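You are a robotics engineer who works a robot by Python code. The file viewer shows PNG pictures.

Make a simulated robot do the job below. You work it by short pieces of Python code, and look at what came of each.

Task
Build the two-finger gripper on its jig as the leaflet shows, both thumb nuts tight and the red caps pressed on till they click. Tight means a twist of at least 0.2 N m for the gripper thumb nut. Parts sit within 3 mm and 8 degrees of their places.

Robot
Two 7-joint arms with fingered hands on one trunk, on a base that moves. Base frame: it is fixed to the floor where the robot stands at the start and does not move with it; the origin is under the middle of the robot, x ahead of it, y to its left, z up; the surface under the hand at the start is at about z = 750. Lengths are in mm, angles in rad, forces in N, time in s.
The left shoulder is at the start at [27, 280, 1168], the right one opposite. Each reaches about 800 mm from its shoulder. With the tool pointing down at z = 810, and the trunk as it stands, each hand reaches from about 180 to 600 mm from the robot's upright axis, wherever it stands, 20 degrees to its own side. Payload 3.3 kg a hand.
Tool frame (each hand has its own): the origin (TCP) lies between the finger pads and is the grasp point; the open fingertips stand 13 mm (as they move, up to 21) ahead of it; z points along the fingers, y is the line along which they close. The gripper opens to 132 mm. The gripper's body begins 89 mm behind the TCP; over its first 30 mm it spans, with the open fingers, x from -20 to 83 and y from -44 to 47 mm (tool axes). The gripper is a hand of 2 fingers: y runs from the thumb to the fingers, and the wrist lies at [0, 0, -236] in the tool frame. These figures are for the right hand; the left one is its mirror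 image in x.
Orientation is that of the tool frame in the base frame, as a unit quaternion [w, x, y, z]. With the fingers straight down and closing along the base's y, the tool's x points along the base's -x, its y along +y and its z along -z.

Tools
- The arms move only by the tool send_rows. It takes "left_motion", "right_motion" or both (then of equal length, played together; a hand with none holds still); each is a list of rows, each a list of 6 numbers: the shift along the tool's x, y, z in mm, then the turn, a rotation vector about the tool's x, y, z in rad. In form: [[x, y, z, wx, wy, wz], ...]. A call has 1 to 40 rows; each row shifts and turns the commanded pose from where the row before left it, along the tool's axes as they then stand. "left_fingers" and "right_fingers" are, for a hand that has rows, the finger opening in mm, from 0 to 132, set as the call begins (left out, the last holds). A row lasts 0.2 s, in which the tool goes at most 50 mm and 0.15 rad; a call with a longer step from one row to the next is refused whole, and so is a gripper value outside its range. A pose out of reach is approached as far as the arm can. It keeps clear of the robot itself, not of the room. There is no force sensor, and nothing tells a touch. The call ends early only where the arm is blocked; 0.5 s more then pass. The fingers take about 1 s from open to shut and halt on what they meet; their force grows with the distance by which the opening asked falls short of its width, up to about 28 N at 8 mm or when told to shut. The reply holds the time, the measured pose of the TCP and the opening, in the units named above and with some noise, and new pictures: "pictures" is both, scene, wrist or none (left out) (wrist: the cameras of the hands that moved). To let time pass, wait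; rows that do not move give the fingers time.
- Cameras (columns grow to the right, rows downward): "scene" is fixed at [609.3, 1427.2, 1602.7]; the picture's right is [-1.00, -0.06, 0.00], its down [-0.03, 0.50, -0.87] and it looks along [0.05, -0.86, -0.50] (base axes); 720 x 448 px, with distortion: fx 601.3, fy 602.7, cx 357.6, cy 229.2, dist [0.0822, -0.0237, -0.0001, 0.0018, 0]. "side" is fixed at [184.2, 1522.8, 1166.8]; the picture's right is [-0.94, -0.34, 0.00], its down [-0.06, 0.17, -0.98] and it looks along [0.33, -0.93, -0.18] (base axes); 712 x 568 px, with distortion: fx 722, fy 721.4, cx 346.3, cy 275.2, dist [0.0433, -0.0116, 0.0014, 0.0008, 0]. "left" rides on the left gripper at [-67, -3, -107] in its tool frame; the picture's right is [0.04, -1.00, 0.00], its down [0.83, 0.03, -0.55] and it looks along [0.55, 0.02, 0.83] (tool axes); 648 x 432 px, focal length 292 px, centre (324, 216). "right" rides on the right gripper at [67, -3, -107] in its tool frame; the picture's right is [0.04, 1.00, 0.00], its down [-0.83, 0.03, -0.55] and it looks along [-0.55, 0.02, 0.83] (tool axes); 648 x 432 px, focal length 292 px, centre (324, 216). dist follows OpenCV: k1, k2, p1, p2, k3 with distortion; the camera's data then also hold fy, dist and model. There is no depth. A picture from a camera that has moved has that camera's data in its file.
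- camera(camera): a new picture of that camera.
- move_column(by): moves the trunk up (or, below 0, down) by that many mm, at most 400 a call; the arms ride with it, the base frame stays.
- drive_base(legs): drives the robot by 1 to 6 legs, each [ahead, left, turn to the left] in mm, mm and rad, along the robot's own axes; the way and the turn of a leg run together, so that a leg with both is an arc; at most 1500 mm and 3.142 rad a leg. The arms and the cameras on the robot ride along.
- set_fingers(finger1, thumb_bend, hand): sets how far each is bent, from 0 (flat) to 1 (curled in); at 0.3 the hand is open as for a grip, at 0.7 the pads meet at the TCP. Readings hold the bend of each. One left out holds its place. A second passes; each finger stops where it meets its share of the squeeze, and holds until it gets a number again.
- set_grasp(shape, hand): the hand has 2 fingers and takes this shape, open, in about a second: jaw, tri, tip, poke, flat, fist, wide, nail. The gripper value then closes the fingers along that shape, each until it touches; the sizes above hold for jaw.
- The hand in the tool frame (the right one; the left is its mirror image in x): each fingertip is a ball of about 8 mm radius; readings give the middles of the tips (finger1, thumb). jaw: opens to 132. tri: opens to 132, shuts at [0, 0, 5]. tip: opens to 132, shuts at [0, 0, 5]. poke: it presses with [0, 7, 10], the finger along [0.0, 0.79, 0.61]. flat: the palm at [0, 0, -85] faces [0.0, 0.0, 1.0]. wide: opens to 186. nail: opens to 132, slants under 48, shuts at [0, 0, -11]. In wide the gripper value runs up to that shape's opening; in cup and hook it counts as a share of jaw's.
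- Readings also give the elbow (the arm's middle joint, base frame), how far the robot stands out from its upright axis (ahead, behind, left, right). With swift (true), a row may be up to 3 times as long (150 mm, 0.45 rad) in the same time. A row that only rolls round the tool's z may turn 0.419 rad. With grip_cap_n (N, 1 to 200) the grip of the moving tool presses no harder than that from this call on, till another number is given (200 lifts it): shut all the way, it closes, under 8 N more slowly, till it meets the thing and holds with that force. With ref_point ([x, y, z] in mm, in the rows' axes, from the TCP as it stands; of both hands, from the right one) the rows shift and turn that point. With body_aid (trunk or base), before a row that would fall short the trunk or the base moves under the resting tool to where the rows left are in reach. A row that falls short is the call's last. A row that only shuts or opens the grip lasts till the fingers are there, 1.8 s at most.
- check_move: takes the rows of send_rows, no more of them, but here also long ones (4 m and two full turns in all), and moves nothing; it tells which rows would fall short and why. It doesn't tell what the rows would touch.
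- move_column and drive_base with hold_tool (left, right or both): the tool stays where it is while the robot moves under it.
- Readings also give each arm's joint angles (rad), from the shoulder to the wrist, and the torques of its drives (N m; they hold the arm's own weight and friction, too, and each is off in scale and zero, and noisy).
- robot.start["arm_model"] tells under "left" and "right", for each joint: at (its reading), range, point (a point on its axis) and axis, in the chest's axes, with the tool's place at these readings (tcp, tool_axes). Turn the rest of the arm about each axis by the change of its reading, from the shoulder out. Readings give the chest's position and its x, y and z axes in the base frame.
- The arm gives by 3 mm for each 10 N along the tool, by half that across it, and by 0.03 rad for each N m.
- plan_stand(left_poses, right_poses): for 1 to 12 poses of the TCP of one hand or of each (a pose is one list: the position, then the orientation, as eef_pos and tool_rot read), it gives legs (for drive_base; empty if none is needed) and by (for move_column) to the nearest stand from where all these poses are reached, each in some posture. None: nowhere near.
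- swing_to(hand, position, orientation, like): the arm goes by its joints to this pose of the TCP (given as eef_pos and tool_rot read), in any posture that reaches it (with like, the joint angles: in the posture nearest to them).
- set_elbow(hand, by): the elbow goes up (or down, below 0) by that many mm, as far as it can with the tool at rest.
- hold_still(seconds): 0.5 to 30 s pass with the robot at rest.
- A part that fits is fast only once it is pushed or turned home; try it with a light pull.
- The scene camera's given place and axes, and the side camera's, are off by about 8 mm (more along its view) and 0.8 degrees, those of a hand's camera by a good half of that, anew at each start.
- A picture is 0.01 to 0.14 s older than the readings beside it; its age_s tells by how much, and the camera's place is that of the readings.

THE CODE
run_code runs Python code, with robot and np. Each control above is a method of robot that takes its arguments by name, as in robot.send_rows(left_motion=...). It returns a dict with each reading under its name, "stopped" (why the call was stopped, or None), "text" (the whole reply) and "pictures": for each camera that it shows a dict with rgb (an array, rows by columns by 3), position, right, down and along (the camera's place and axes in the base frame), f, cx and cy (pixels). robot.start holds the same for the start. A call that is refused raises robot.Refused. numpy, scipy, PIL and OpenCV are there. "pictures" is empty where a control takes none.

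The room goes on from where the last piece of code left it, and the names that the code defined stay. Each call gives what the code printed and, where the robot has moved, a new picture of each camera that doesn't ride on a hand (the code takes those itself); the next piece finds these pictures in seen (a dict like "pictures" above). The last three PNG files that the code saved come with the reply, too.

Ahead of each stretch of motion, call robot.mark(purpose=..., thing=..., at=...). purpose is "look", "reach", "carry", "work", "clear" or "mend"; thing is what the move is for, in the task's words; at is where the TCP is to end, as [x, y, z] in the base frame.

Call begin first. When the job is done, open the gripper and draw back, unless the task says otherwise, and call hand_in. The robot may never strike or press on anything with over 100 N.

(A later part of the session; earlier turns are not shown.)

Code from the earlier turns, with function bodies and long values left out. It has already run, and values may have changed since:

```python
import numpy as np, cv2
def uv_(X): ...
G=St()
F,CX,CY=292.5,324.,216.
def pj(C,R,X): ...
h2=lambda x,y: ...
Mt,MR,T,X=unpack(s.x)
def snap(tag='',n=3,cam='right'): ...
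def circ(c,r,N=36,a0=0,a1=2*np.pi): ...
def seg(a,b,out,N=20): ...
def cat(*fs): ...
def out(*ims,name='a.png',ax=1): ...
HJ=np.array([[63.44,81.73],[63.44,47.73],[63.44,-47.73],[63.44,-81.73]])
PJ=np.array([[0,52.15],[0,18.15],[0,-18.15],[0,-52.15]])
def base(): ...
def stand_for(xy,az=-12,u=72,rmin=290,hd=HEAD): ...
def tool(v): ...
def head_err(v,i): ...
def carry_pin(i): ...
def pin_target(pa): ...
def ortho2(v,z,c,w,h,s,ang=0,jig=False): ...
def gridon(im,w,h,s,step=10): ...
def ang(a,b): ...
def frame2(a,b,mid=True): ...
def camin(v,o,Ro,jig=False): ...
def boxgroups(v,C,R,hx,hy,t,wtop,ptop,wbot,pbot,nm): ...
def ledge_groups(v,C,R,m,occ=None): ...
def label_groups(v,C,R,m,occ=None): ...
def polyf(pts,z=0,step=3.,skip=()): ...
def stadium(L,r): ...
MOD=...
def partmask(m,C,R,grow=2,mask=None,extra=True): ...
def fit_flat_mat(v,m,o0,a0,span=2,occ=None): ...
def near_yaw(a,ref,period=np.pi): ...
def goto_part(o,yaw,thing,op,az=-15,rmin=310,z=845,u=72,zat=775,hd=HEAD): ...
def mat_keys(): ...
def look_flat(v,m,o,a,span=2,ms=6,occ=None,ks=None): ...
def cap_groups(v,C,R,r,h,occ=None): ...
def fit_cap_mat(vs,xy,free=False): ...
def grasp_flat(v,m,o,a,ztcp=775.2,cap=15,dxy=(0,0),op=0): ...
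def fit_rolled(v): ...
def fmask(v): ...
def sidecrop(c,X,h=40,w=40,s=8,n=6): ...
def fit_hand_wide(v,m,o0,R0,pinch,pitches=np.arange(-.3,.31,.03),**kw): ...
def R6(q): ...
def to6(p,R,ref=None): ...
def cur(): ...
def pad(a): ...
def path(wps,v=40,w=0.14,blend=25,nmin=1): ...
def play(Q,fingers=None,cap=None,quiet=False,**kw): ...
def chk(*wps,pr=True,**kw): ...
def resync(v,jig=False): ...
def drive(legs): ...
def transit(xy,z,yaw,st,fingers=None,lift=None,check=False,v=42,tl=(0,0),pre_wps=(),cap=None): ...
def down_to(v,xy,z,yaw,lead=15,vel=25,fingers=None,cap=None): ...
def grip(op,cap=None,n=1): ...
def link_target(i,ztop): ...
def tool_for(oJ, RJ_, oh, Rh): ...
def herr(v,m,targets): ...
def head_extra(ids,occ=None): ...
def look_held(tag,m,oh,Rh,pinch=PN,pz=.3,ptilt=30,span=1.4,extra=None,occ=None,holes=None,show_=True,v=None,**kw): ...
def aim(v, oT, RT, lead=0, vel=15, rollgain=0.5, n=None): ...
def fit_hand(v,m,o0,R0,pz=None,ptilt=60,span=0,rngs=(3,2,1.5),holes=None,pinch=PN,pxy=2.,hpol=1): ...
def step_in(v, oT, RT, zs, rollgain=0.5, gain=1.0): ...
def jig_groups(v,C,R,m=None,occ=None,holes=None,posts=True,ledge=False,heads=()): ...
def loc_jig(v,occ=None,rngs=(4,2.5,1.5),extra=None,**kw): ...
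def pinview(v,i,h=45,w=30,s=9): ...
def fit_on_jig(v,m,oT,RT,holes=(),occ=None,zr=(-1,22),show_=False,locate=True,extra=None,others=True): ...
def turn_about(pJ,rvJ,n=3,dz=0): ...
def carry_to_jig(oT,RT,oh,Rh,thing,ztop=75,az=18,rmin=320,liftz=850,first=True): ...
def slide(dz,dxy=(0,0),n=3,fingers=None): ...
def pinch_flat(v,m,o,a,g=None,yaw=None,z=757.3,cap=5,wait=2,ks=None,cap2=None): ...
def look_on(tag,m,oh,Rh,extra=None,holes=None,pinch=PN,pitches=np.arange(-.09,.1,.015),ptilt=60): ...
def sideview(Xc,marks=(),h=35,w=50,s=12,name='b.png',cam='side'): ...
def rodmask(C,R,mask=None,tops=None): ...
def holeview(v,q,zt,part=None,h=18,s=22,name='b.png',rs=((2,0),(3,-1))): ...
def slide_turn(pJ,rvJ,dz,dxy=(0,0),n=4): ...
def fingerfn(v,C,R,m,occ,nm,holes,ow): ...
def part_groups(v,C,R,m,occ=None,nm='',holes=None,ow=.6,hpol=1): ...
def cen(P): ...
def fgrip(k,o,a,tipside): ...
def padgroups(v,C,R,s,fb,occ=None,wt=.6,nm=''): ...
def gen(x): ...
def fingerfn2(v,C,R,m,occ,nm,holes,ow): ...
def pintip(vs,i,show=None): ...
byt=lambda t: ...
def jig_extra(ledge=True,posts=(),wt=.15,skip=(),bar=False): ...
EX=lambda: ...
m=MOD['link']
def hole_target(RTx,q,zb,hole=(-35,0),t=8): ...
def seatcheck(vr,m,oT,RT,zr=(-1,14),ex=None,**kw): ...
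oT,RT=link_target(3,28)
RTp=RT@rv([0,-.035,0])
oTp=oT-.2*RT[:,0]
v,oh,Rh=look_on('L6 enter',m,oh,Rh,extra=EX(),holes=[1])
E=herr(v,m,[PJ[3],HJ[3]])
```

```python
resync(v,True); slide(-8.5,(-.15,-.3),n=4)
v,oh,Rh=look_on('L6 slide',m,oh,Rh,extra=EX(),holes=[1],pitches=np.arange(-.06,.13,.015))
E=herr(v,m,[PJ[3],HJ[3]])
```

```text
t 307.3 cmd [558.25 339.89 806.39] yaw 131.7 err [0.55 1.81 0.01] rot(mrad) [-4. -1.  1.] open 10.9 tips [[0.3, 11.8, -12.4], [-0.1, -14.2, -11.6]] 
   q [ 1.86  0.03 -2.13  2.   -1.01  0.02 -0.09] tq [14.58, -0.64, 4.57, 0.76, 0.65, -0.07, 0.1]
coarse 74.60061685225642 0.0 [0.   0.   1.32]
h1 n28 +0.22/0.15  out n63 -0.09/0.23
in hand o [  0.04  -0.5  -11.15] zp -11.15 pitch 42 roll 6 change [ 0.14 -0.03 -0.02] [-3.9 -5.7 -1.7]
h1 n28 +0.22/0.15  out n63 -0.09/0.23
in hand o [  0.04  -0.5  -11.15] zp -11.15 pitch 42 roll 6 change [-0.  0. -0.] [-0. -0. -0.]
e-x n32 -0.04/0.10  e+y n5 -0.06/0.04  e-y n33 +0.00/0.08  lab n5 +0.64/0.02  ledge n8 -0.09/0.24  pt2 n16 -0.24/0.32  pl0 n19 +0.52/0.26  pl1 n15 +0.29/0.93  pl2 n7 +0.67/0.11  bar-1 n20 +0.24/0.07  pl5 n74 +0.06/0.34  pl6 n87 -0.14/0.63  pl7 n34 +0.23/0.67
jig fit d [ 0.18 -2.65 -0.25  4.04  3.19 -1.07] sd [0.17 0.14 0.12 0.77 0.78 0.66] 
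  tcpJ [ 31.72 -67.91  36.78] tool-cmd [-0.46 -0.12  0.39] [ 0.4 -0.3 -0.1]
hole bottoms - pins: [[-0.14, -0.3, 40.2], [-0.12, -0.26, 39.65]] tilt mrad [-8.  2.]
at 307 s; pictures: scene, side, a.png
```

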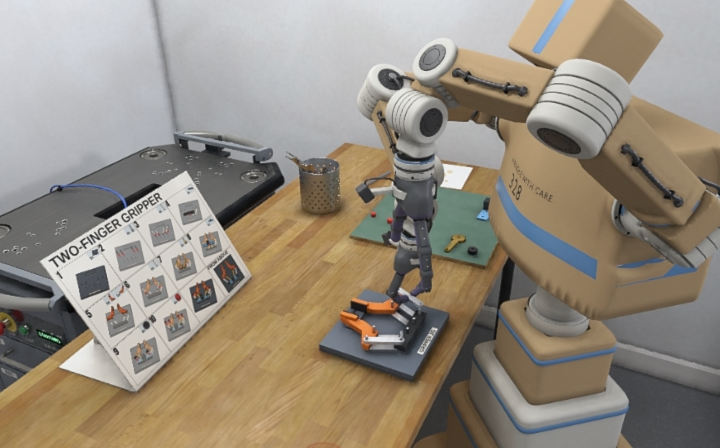

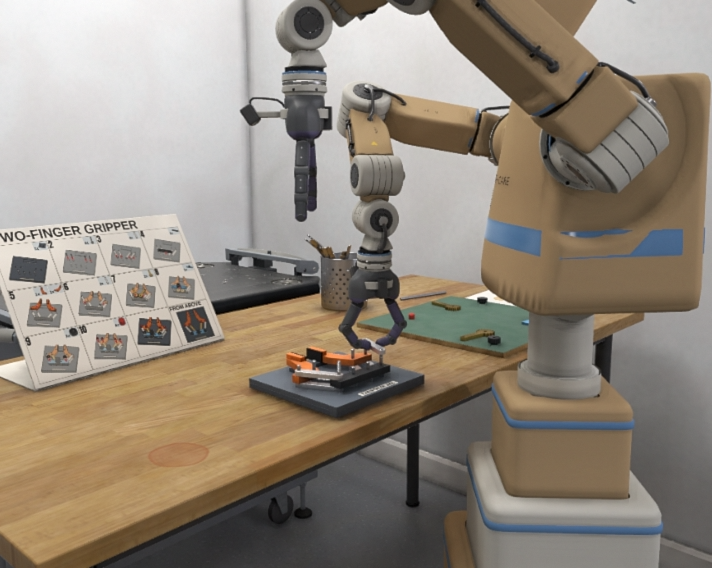

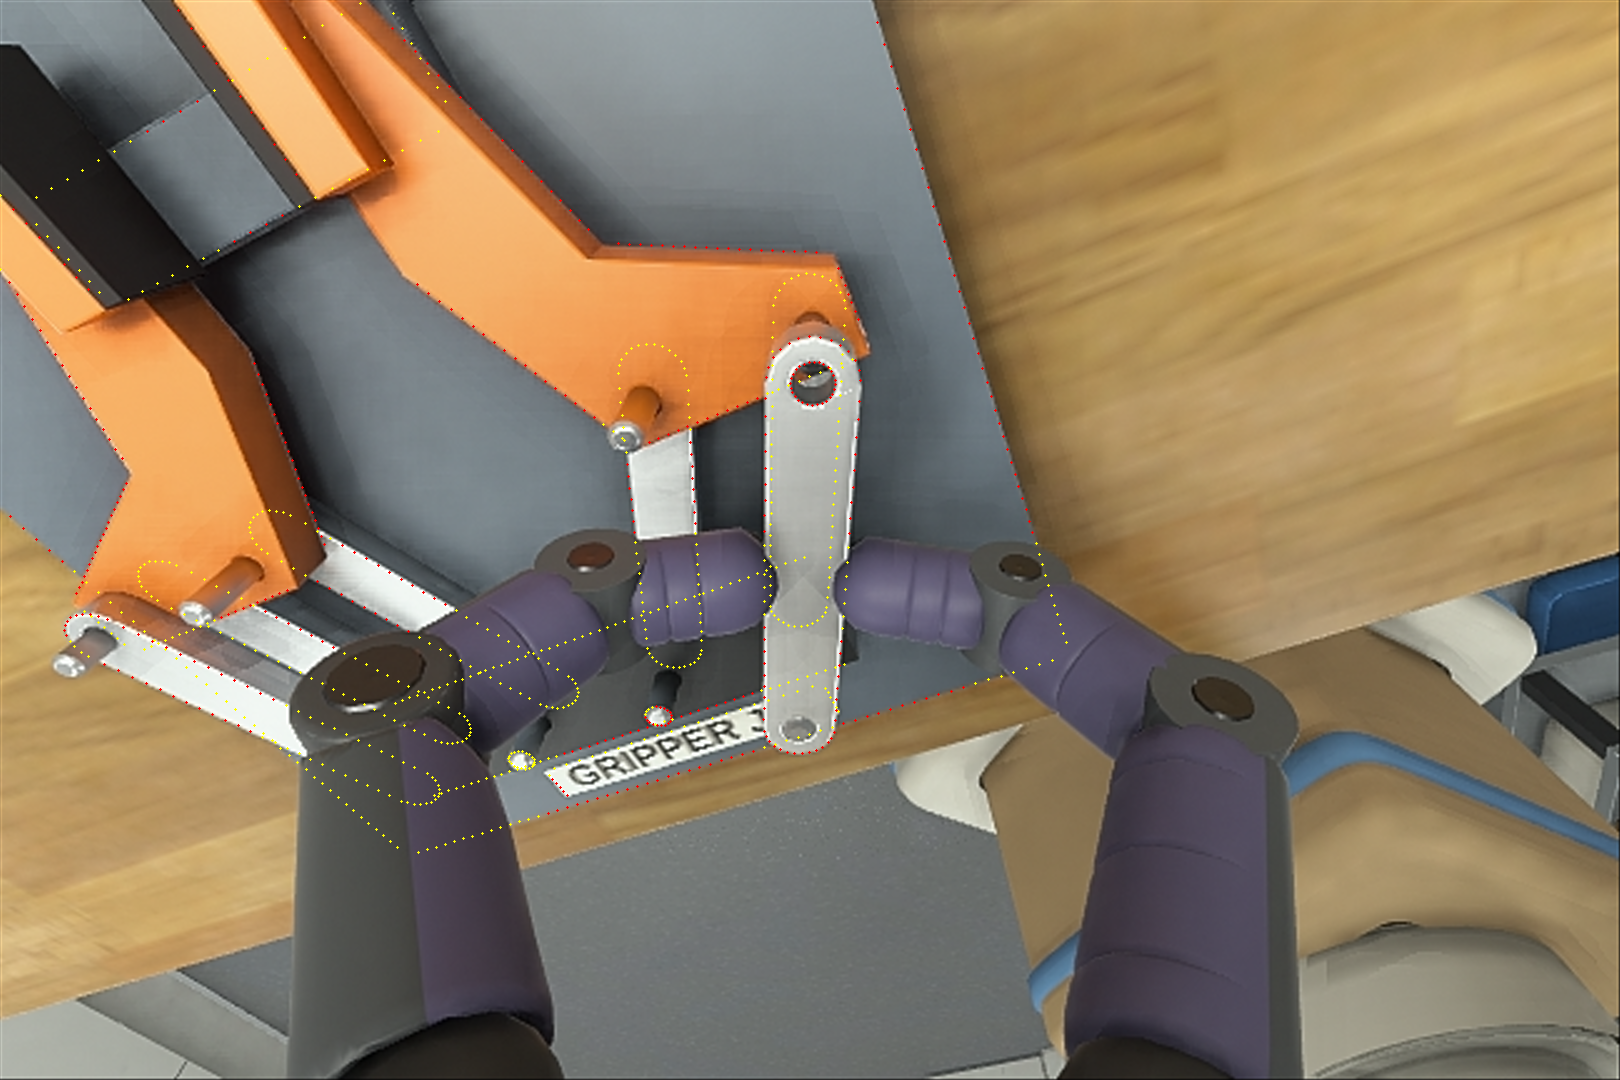

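```python
resync(v,True); slide(-11,(.1,.2),n=4)
v,oh,Rh=look_on('L6 both',m,oh,Rh,extra=EX(),holes=[],pitches=np.arange(-.03,.16,.015))
E=herr(v,m,[PJ[3],HJ[3]])
```

```text
t 308.5 cmd [557.96 339.91 795.78] yaw 131.7 err [0.44 2.59 0.32] rot(mrad) [-4. -1.  1.] open 11.5 tips [[0.3, 11.8, -12.4], [-0.2, -13.6, -12.2]] 
   q [ 1.83  0.03 -2.15  1.98 -1.    0.   -0.11] tq [13.98, -0.63, 3.77, -0.3, 0.9, -0.24, -0.06]
coarse 48.194404369025044 0.03 [ 0.7   0.   -1.34]
out n57 -0.02/0.26
in hand o [ -0.27  -0.32 -10.76] zp -10.75 pitch 48 roll -10 change [-1.02  0.23  0.36] [-16.6 -35.8   1.9]
out n57 -0.01/0.28
in hand o [ -0.29  -0.32 -10.73] zp -10.72 pitch 49 roll -10 change [-0.02  0.    0.03] [ 0.  -0.8  0. ]
e-x n37 -0.03/0.05  e+y n2 -0.04/0.03  e-y n31 +0.01/0.07  lab n6 +0.64/0.12  ledge n8 -0.06/0.26  pt2 n17 -0.53/0.42  pl0 n15 +0.65/0.25  pl1 n10 +0.66/0.57  pl2 n6 +0.75/0.04  bar-1 n4 +0.51/0.24  pl5 n61 -0.17/0.19  pl6 n85 -0.40/0.38  pl7 n36 +0.40/0.60
jig fit d [ 1.19 -2.56 -0.82  4.74  4.49 -0.96] sd [0.15 0.13 0.12 0.8  0.75 0.66] 
  tcpJ [ 32.01 -67.31  25.75] tool-cmd [ 0.33  0.29 -0.03] [2.  1.2 0.2]
hole bottoms - pins: [[-0.47, -0.19, 29.06], [-0.13, 0.56, 27.87]] tilt mrad [-17. -14.]
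at 309 s; pictures: scene, side, a.png
```

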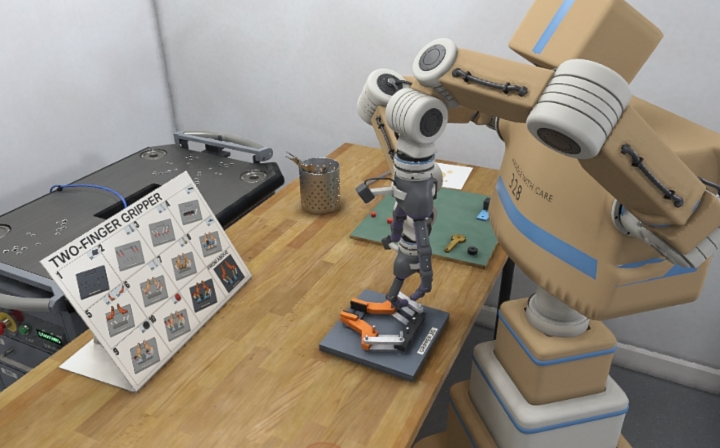

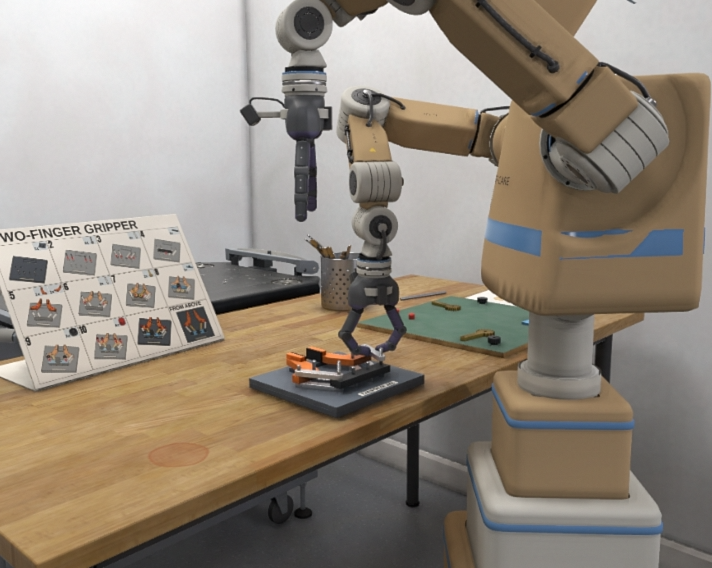

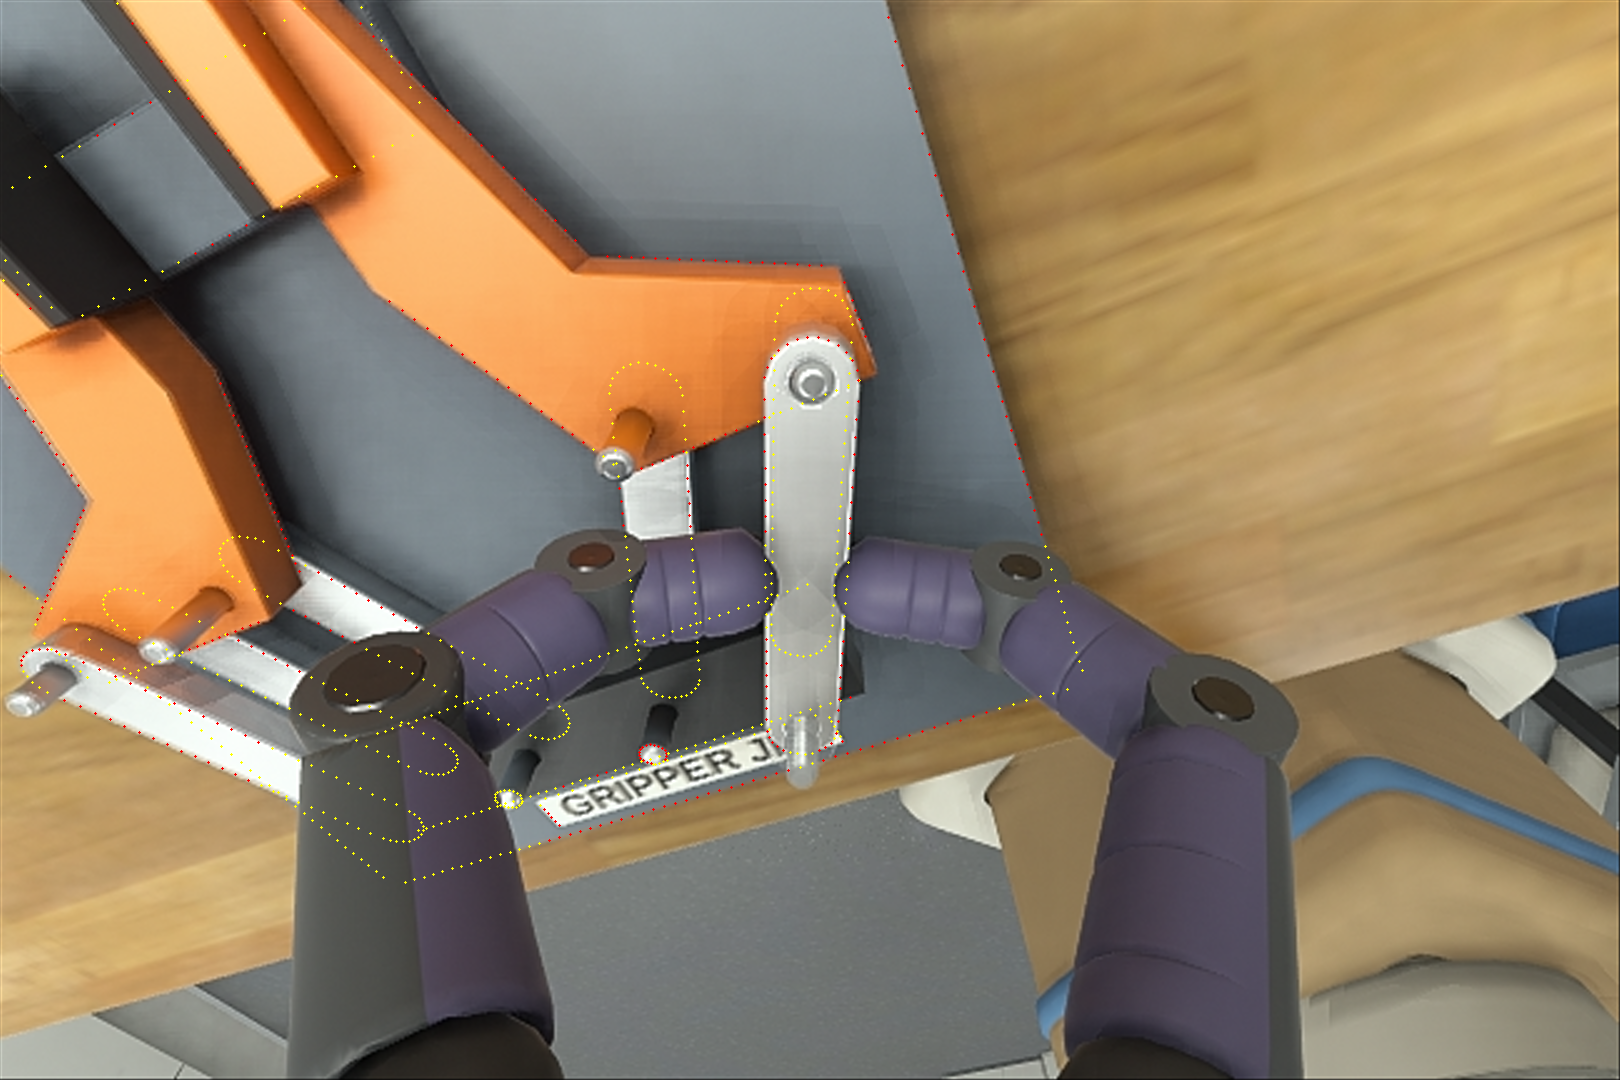

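```python
resync(v,True); slide(-7.3,(0,0),n=3)
robot.mark(purpose='clear',thing='link',at=(G.p+[0,0,40]).tolist())
grip(24,5)
vr=snap('L6 released'); res=seatcheck(vr,m,oT,RT)
```

```text
t 310.3 cmd [558.29 340.2  788.45] yaw 131.7 err [1.11 0.6  0.35] rot(mrad) [-8. -1.  0.] open 10.1 tips [[0.3, 11.8, -12.4], [-0.2, -13.6, -12.2]] 
   q [ 1.81  0.02 -2.16  1.96 -1.   -0.02 -0.12] tq [14.4, -0.29, 3.95, 0.4, 0.6, -0.03, 0.02]
t 311.5 cmd [558.29 340.2  788.45] yaw 131.7 err [1.01 1.   0.15] rot(mrad) [-6. -2.  0.] open 24.1 tips [[-0.5, 20.0, -11.5], [-0.7, -21.0, -11.1]] 
   q [ 1.81  0.02 -2.16  1.96 -1.   -0.02 -0.12] tq [16.01, -0.3, 4.15, 0.37, -0.07, -0.1, 0.04]
e-x n41 -0.04/0.09  e-y n30 +0.02/0.09  lab n4 +0.89/0.02  ledge n6 -0.12/0.08  pt1 n3 -1.46/0.13  pt2 n18 -0.21/0.31  pl0 n9 +1.10/0.09  pl1 n5 +0.38/0.66  pl2 n6 -0.57/0.11  bar+1 n6 +0.05/0.11  bar-1 n24 +1.38/0.12  pl5 n50 -0.20/0.28  pl6 n82 -0.32/0.30  pl7 n18 -0.24/0.27
jig fit d [-0.06 -1.8  -0.27  2.77  4.82 -0.84] sd [0.15 0.14 0.11 0.89 0.75 0.68] 
  tcpJ [ 31.71 -67.39  18.78] tool-cmd [-0.31  0.05  0.33] [-2.3  0.7 -0.5]
out n70 +0.02/0.20
on jig: dz -0.27 pitch 3 roll -10 mrad; holes dz [np.float64(-0.16), np.float64(-0.37)] sd [0.25 0.48 1.75]
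at 312 s; pictures: scene, side, a.png
```

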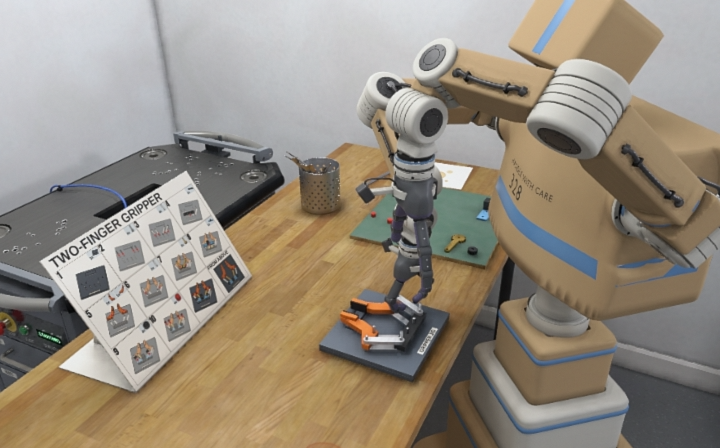

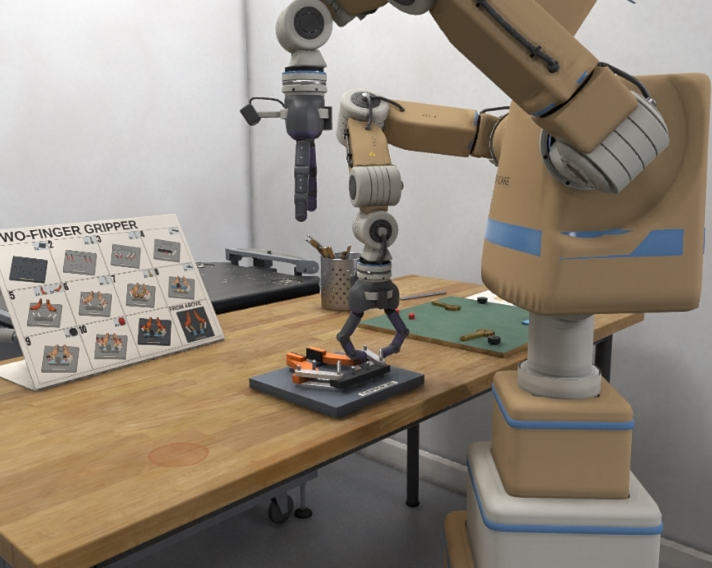

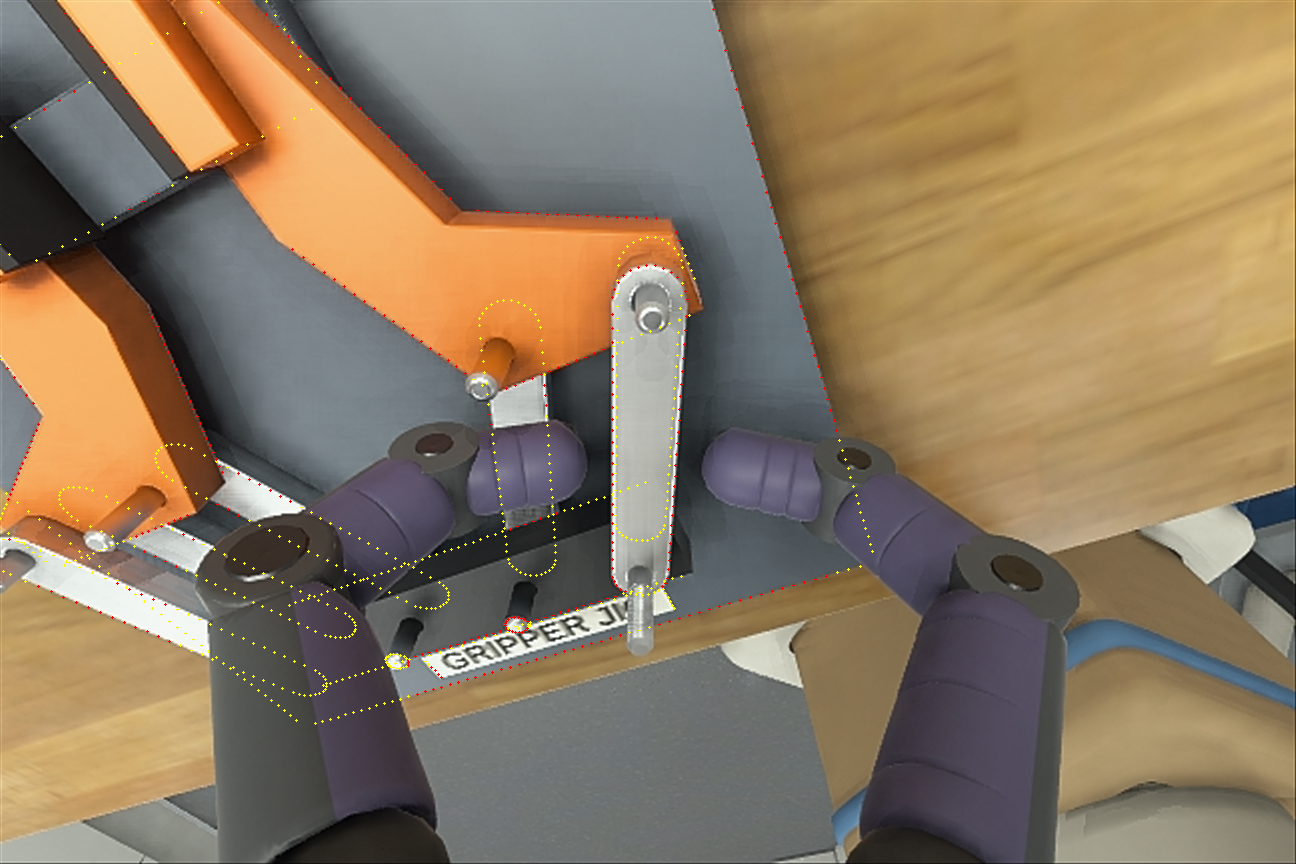

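```python
G.placed.append((m,oT,RT)); resync(vr,True)
for k in ['G1a','G2a']:
    L=[]
    for w in G.views:
        if 'C' not in w: continue
        P=np.array(X[k]); d=(P-w['C'])@w['Rw']
        if d[2]>20:
            uv=pj(w['C'],w['Rw'],P)
            if 20<uv[0]<628 and 20<uv[1]<412: L.append((round(np.linalg.norm(P-w['C'])),w['id'],w['tag'],uv.round().tolist(),'C0' in w))
    print(k,sorted(L)[:12])
```

```text
G1a [(116, 118, 'gripped', [503.0, 80.0], True), (125, 117, 'L3 low', [482.0, 78.0], True), (131, 102, 'gripped', [581.0, 98.0], True), (143, 101, 'F1 low', [558.0, 83.0], True), (149, 64, 'gripped', [185.0, 259.0], True), (156, 63, 'L2 low', [190.0, 241.0], True), (196, 116, 'above L3', [437.0, 28.0], True), (203, 100, 'above F1', [466.0, 60.0], True), (216, 62, 'above L2', [224.0, 171.0], True), (219, 132, 'gripped', [212.0, 368.0], False), (220, 131, 'L6 set down', [209.0, 355.0], False), (241, 4, 'pinC at', [194.0, 302.0], True)]
G2a [(142, 93, 'gripped', [555.0, 180.0], True), (148, 109, 'F2 low', [38.0, 21.0], True), (153, 92, 'bar low', [531.0, 161.0], True), (157, 74, 'gripped', [61.0, 214.0], True), (165, 73, 'L5 low', [87.0, 196.0], True), (202, 30, 'pinD at', [298.0, 273.0], True), (203, 31, 'pinD at2', [297.0, 275.0], True), (203, 108, 'above F2', [167.0, 39.0], True), (204, 32, 'pinD gripped', [296.0, 275.0], False), (210, 91, 'above bar', [467.0, 114.0], True), (222, 72, 'above L5', [178.0, 149.0], True), (237, 29, 'pinD hover', [308.0, 229.0], True)]
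at 312 s; pictures: none, as the robot has not moved
```

```python
def gearview(i,k,s=8):
    w=G.views[i]; A,B=np.array(X[k+'a']),np.array(X[k+'b']); an=np.arctan2(*(B-A)[[1,0]])
    im=ortho2(w,A[2],A[:2]+27*np.array([np.cos(an),np.sin(an)]),53,26,s,an).copy()
    cv2.putText(im,'%s %d'%(k,i),(5,20),0,.7,(255,255,255),2); return im
print(X['G1a'],X['G1b'],X['G2a'],X['G2b'])
out(np.concatenate([gearview(i,'G1') for i in (118,117,63)],0),np.concatenate([gearview(i,'G2') for i in (93,92,73)],0))
```

```text
[414.6    4.98 769.  ] [450.14  65.41 769.  ] [ 530.88 -213.69  769.  ] [ 587.41 -254.78  769.  ]
at 312 s; pictures: a.png
```

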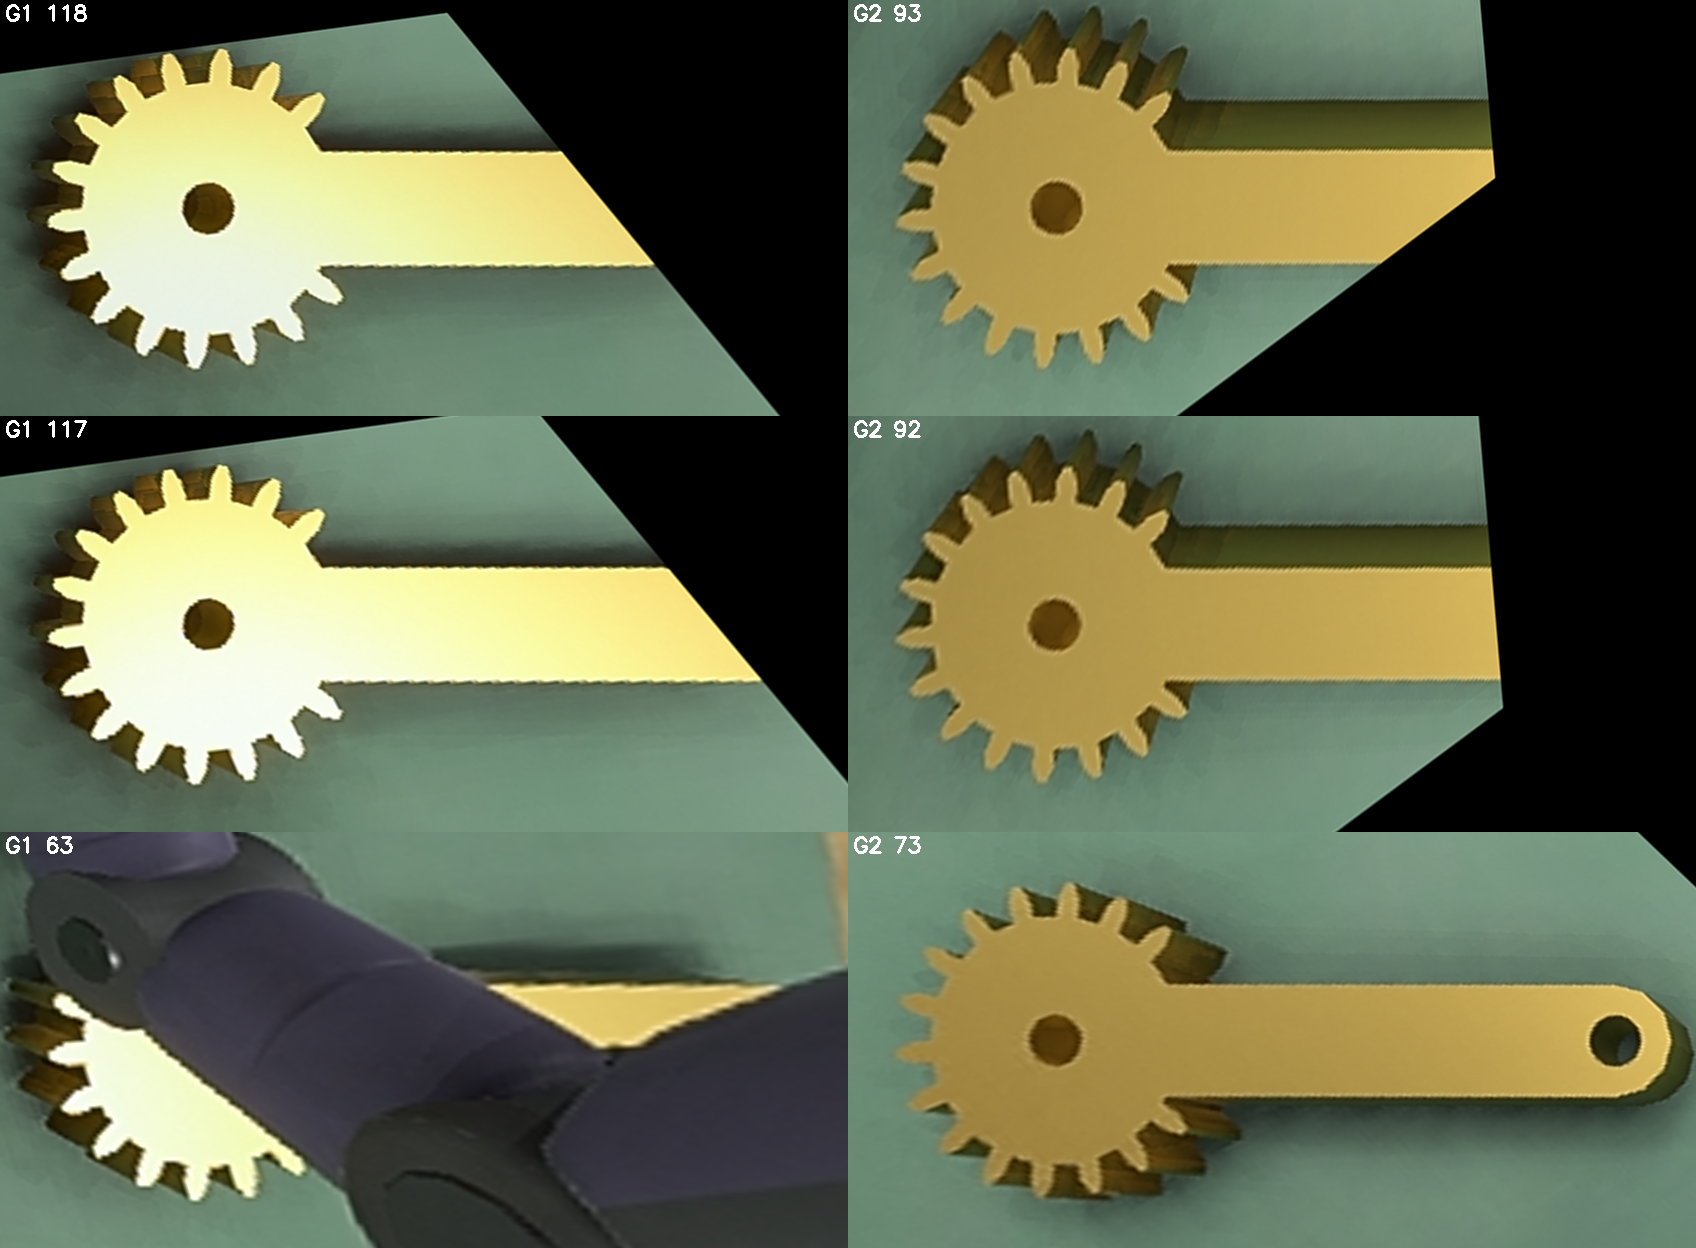

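```python
def bpx(uv,x):
    d=G.MR@np.array([(uv[0]-CX)/F,(uv[1]-CY)/F,1]); t=(x-G.Mt[0])/d[0]; return G.Mt+t*d,t
for nm,pts in [('op24',[(433,444),(852,458),(265,551),(1016,571)]),('op11',[(466,447),(815,455),(295,541),(978,559)])]:
    for x in (10,11.5):
        print(nm,x,[ (bpx(h2(*p),x)[0].round(1).tolist(),round(bpx(h2(*p),x)[1])) for p in pts])
# radial profile of the teeth
w=G.views[93]; A,B=np.array(X['G2a']),np.array(X['G2b']); an=np.arctan2(*(B-A)[[1,0]])
im=ortho2(w,A[2],A[:2],24,24,20,an).copy()
def toothpoly(ph=5.):
    pts=[]; prof=[(15.6,1.25),(17,1.25),(18.4,1.05),(19.95,.5)]
    for k in range(2,17):
        t=np.radians(ph+20*k); c,s=np.cos(t),np.sin(t)
        for r,hw in prof: pts.append((r*c+hw*s,r*s-hw*c))
        for r,hw in prof[::-1]: pts.append((r*c-hw*s,r*s+hw*c))
    return np.array(pts)
for p_ in toothpoly(): cv2.circle(im,(int((p_[0]+24)*20),int((24-p_[1])*20)),2,(255,0,0),-1)
out(im)
print(MOD['link']['poly'].round(1).tolist(), MOD['F1'].keys(), MOD['F1']['ow'],MOD['F1']['opol'],MOD['F1']['hw'],MOD['F1'].get('thr'))
```

```text
op24 10 [([10.0, -41.0, -19.2], 111), ([10.0, 39.1, -19.9], 112), ([10.0, -57.4, -47.6], 87), ([10.0, 56.2, -48.0], 90)]
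op24 11.5 [([11.5, -40.1, -21.3], 109), ([11.5, 38.2, -21.9], 110), ([11.5, -56.1, -49.1], 85), ([11.5, 54.9, -49.4], 87)]
op11 10 [([10.0, -34.6, -19.9], 111), ([10.0, 32.1, -19.3], 113), ([10.0, -54.0, -45.4], 89), ([10.0, 51.4, -45.7], 91)]
op11 11.5 [([11.5, -33.9, -21.9], 108), ([11.5, 31.3, -21.3], 110), ([11.5, -52.8, -46.9], 87), ([11.5, 50.2, -47.2], 89)]
Traceback (most recent call last):
  File "code185", line 18, in <module>
    print(MOD['link']['poly'].round(1).tolist(), MOD['F1'].keys(), MOD['F1']['ow'],MOD['F1']['opol'],MOD['F1']['hw'],MOD['F1'].get('thr'))
                                                                   ~~~~~~~~~^^^^^^
KeyError: 'ow'
at 312 s; pictures: a.png
```

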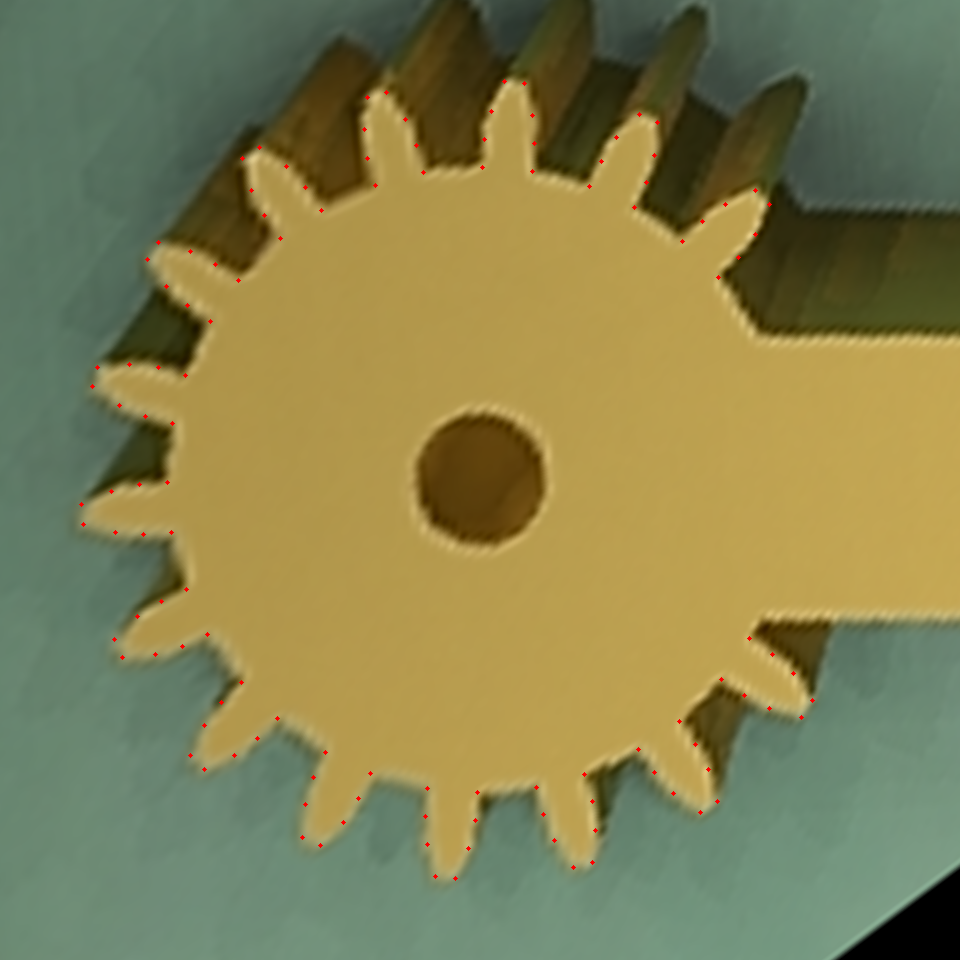

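```python
def gear_model():
    fs=[]; c0=np.array([-35.,0,0])
    for k in range(2,17):
        t=np.radians(5+20*k); d=np.array([np.cos(t),np.sin(t),0]); n=np.array([-d[1],d[0],0])
        for s_ in (1,-1):
            a_,b_=c0+16.4*d+s_*1.27*n,c0+18.9*d+s_*1.0*n; fs.append(seg(a_,b_,s_*n+.1*d,2))
        if k<16:
            t2=t+np.radians(10); fs.append(circ(c0,15.55,1,t2,t2+1e-3))
    fs+=[seg((-19,7,0),(34,7,0),(0,1,0),24),seg((-16,-7,0),(34,-7,0),(0,-1,0),24),circ((35,0,0),6.9,10,-1.3,1.3)]
    tp_=toothpoly()+[-35,0]; e=circ((35,0,0),7,9,-np.pi/2,np.pi/2)[0][:,:2]
    poly=np.vstack([[[-21.1,7]],tp_,[[-21.1,-7]],e])
    return dict(t=8,holes=[(-35,0),(35,0)],hw=(.5,.5,0),ow=(.5,.5,0),opol=-1,poly=poly,out=cat(*fs),thr=3)
MOD['gear']=gear_model(); m=MOD['gear']
for i,k in ((117,'G1'),(73,'G2'),(92,'G2')):
    A,B=np.array(X[k+'a']),np.array(X[k+'b']); o_,a_,gs=fit_flat_mat(G.views[i],m,(A+B)/2,np.arctan2(*(B-A)[[1,0]]),0); print(k,o_,np.degrees(a_))
```

```text
h0 n28 -0.14/0.20  out n115 +0.40/0.21
G1 [432.36  35.13 769.  ] 59.50941869165365
h0 n28 -0.07/0.12  h1 n28 -0.08/0.11  out n132 -0.01/0.15
G2 [ 559.07 -234.21  769.  ] -36.07777351539947
h0 n28 -0.08/0.10  out n108 +0.08/0.18
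G2 [ 559.05 -234.13  769.  ] -35.83090619158867
at 312 s; pictures: none, as the robot has not moved
```

```python
o=np.array([432.36,35.15,769.]); a=np.radians(59.5); yaw=a; g=o-4.5*np.array([np.cos(a),np.sin(a),0])
st,r_,az_=stand_for(g,az=-18,rmin=310); print(st,r_,az_,uv_(st[:2]),base())
assert uv_(st[:2])[1]>-20
r=goto_part(g,yaw,'gear link',23,az=-18,zat=758)
v=snap('above G1'); o,a=look_flat(v,m,o,a)
```

```text
[106.64  65.58   0.3 ] 310 28.970213966082678 [ 72.   102.41] [239.5  362.     0.31]
stand [106.64  65.58   0.3 ] r 310 az 29 [ 72.   102.41]
base [111.   66.1   0.3] None
t 316.6 cmd [434.3  30.5 845. ] yaw 59.3 err [-1.4  3.3 -2.8] rot(mrad) [-7.  5. -1.] open 24.5 tips [[-0.5, 20.0, -11.5], [0.4, -20.6, -11.1]] 
   q [ 1.88  0.18 -1.98  2.08 -1.13  0.07  1.13] tq [16.44, 0.04, 4.22, 0.29, -0.05, -0.07, 0.11]
G1a n24 -0.09/0.09  G1b n24 -0.19/0.11
mat fit d [-0.22  0.49  0.46  0.74 -0.19  1.65] sd [0.69 0.6  0.53 3.51 3.79 1.08] 
  tool-cmd [-1.64  3.89 -1.46] [-5.4  3.3  0.6]
h0 n28 -0.07/0.10  h1 n28 -0.20/0.17  out n132 +0.16/0.15
part [432.34  35.15 769.  ] ang 59.57 in tool [-0.97  0.66 74.53] dyaw 0.26 tcp [432.66  34.39 843.54]
at 317 s; pictures: scene, side, a.png
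```

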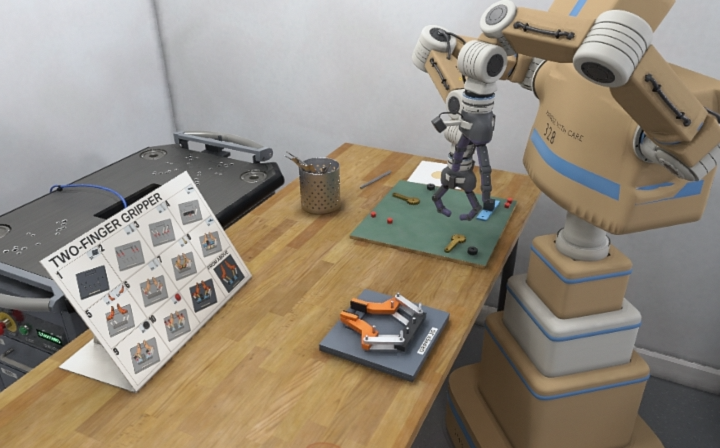

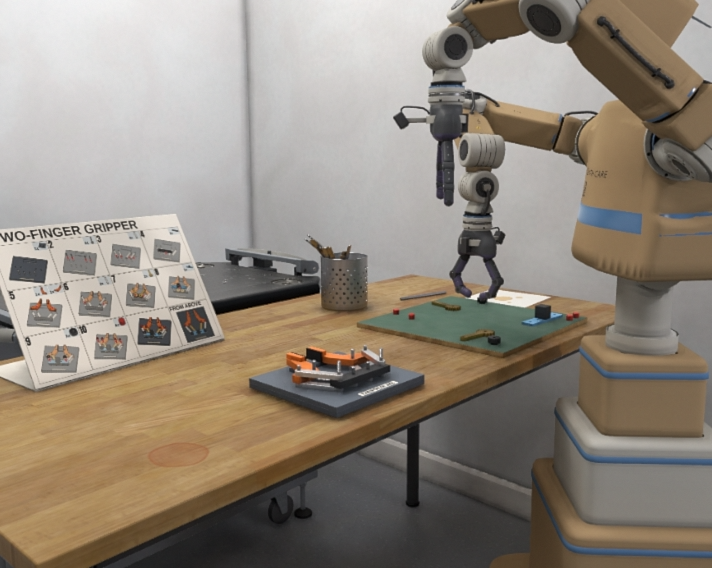

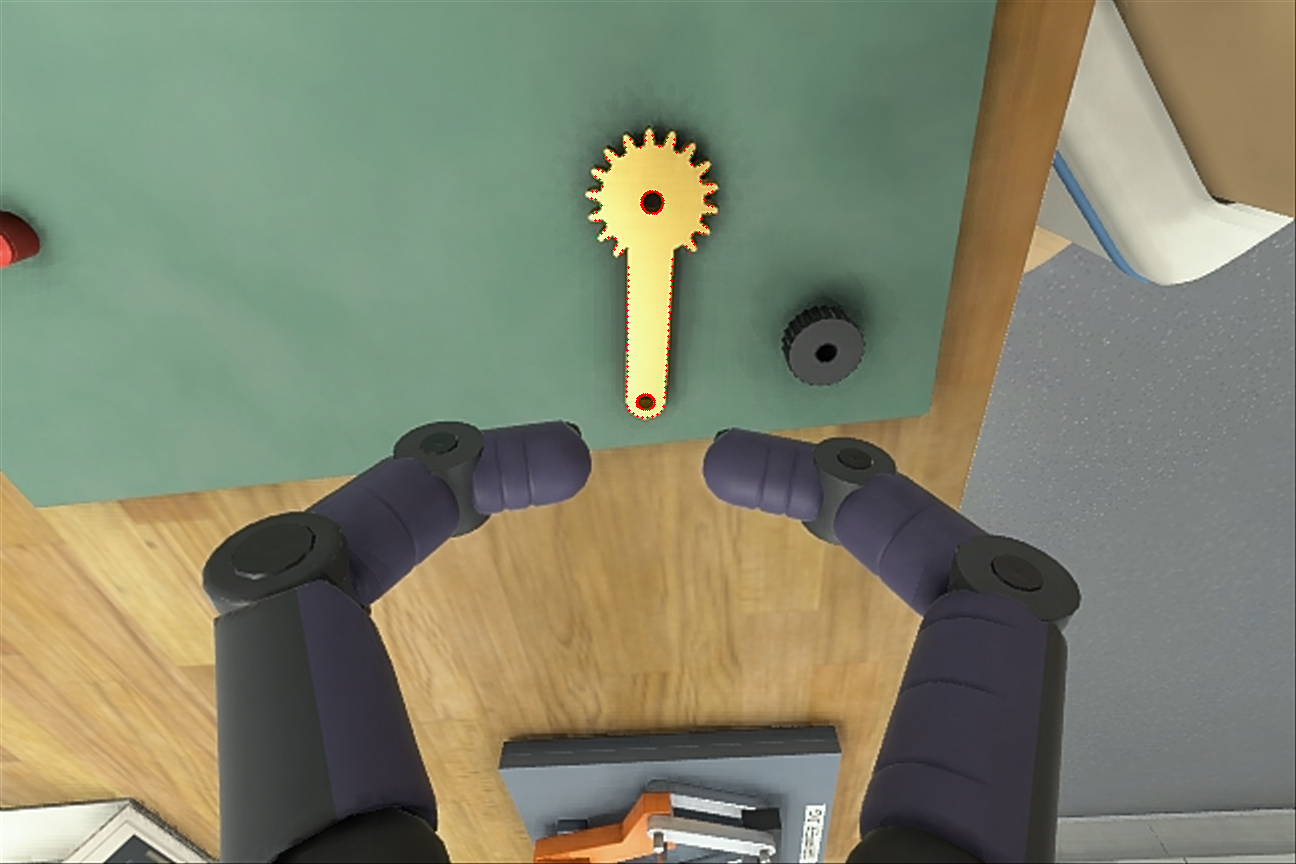

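```python
yaw=near_yaw(a,G.yaw); g=o-4.5*np.array([np.cos(a),np.sin(a),0])
down_to(v,g,771,yaw)
v=snap('G1 low'); o,a=look_flat(v,m,o,a,ms=3)
tp,tR=tool(v); print('nut in tool',tR.T@(X['N1']-tp))
```

```text
t 318.5 cmd [430.06  31.27 771.  ] yaw 59.6 err [ 0.34 -1.67  0.  ] rot(mrad) [ 1. -6.  0.] open 24.5 tips [[-0.5, 20.0, -11.5], [0.4, -20.6, -11.1]] 
   q [ 1.69  0.15 -2.09  1.99 -1.07 -0.13  1.04] tq [15.79, -1.07, 3.72, 1.32, -0.03, -0.03, 0.01]
G1a n24 -0.01/0.07  G1b n24 -0.02/0.10
mat fit d [-1.3   0.73 -0.1  -1.01  0.57  1.33] sd [0.4  0.29 0.5  3.31 3.73 0.75] 
  tool-cmd [-1.07 -0.87 -0.07] [-0.3 -3.9  2.2]
h0 n28 -0.04/0.10  h1 n28 -0.06/0.13  out n132 +0.24/0.20
part [432.34  35.14 769.  ] ang 59.52 in tool [-5.78 -0.49  1.94] dyaw -0.17 tcp [429.    30.4  770.93]
nut in tool [-15.69  59.24  -5.55]
at 319 s; pictures: scene, side, a.png
```

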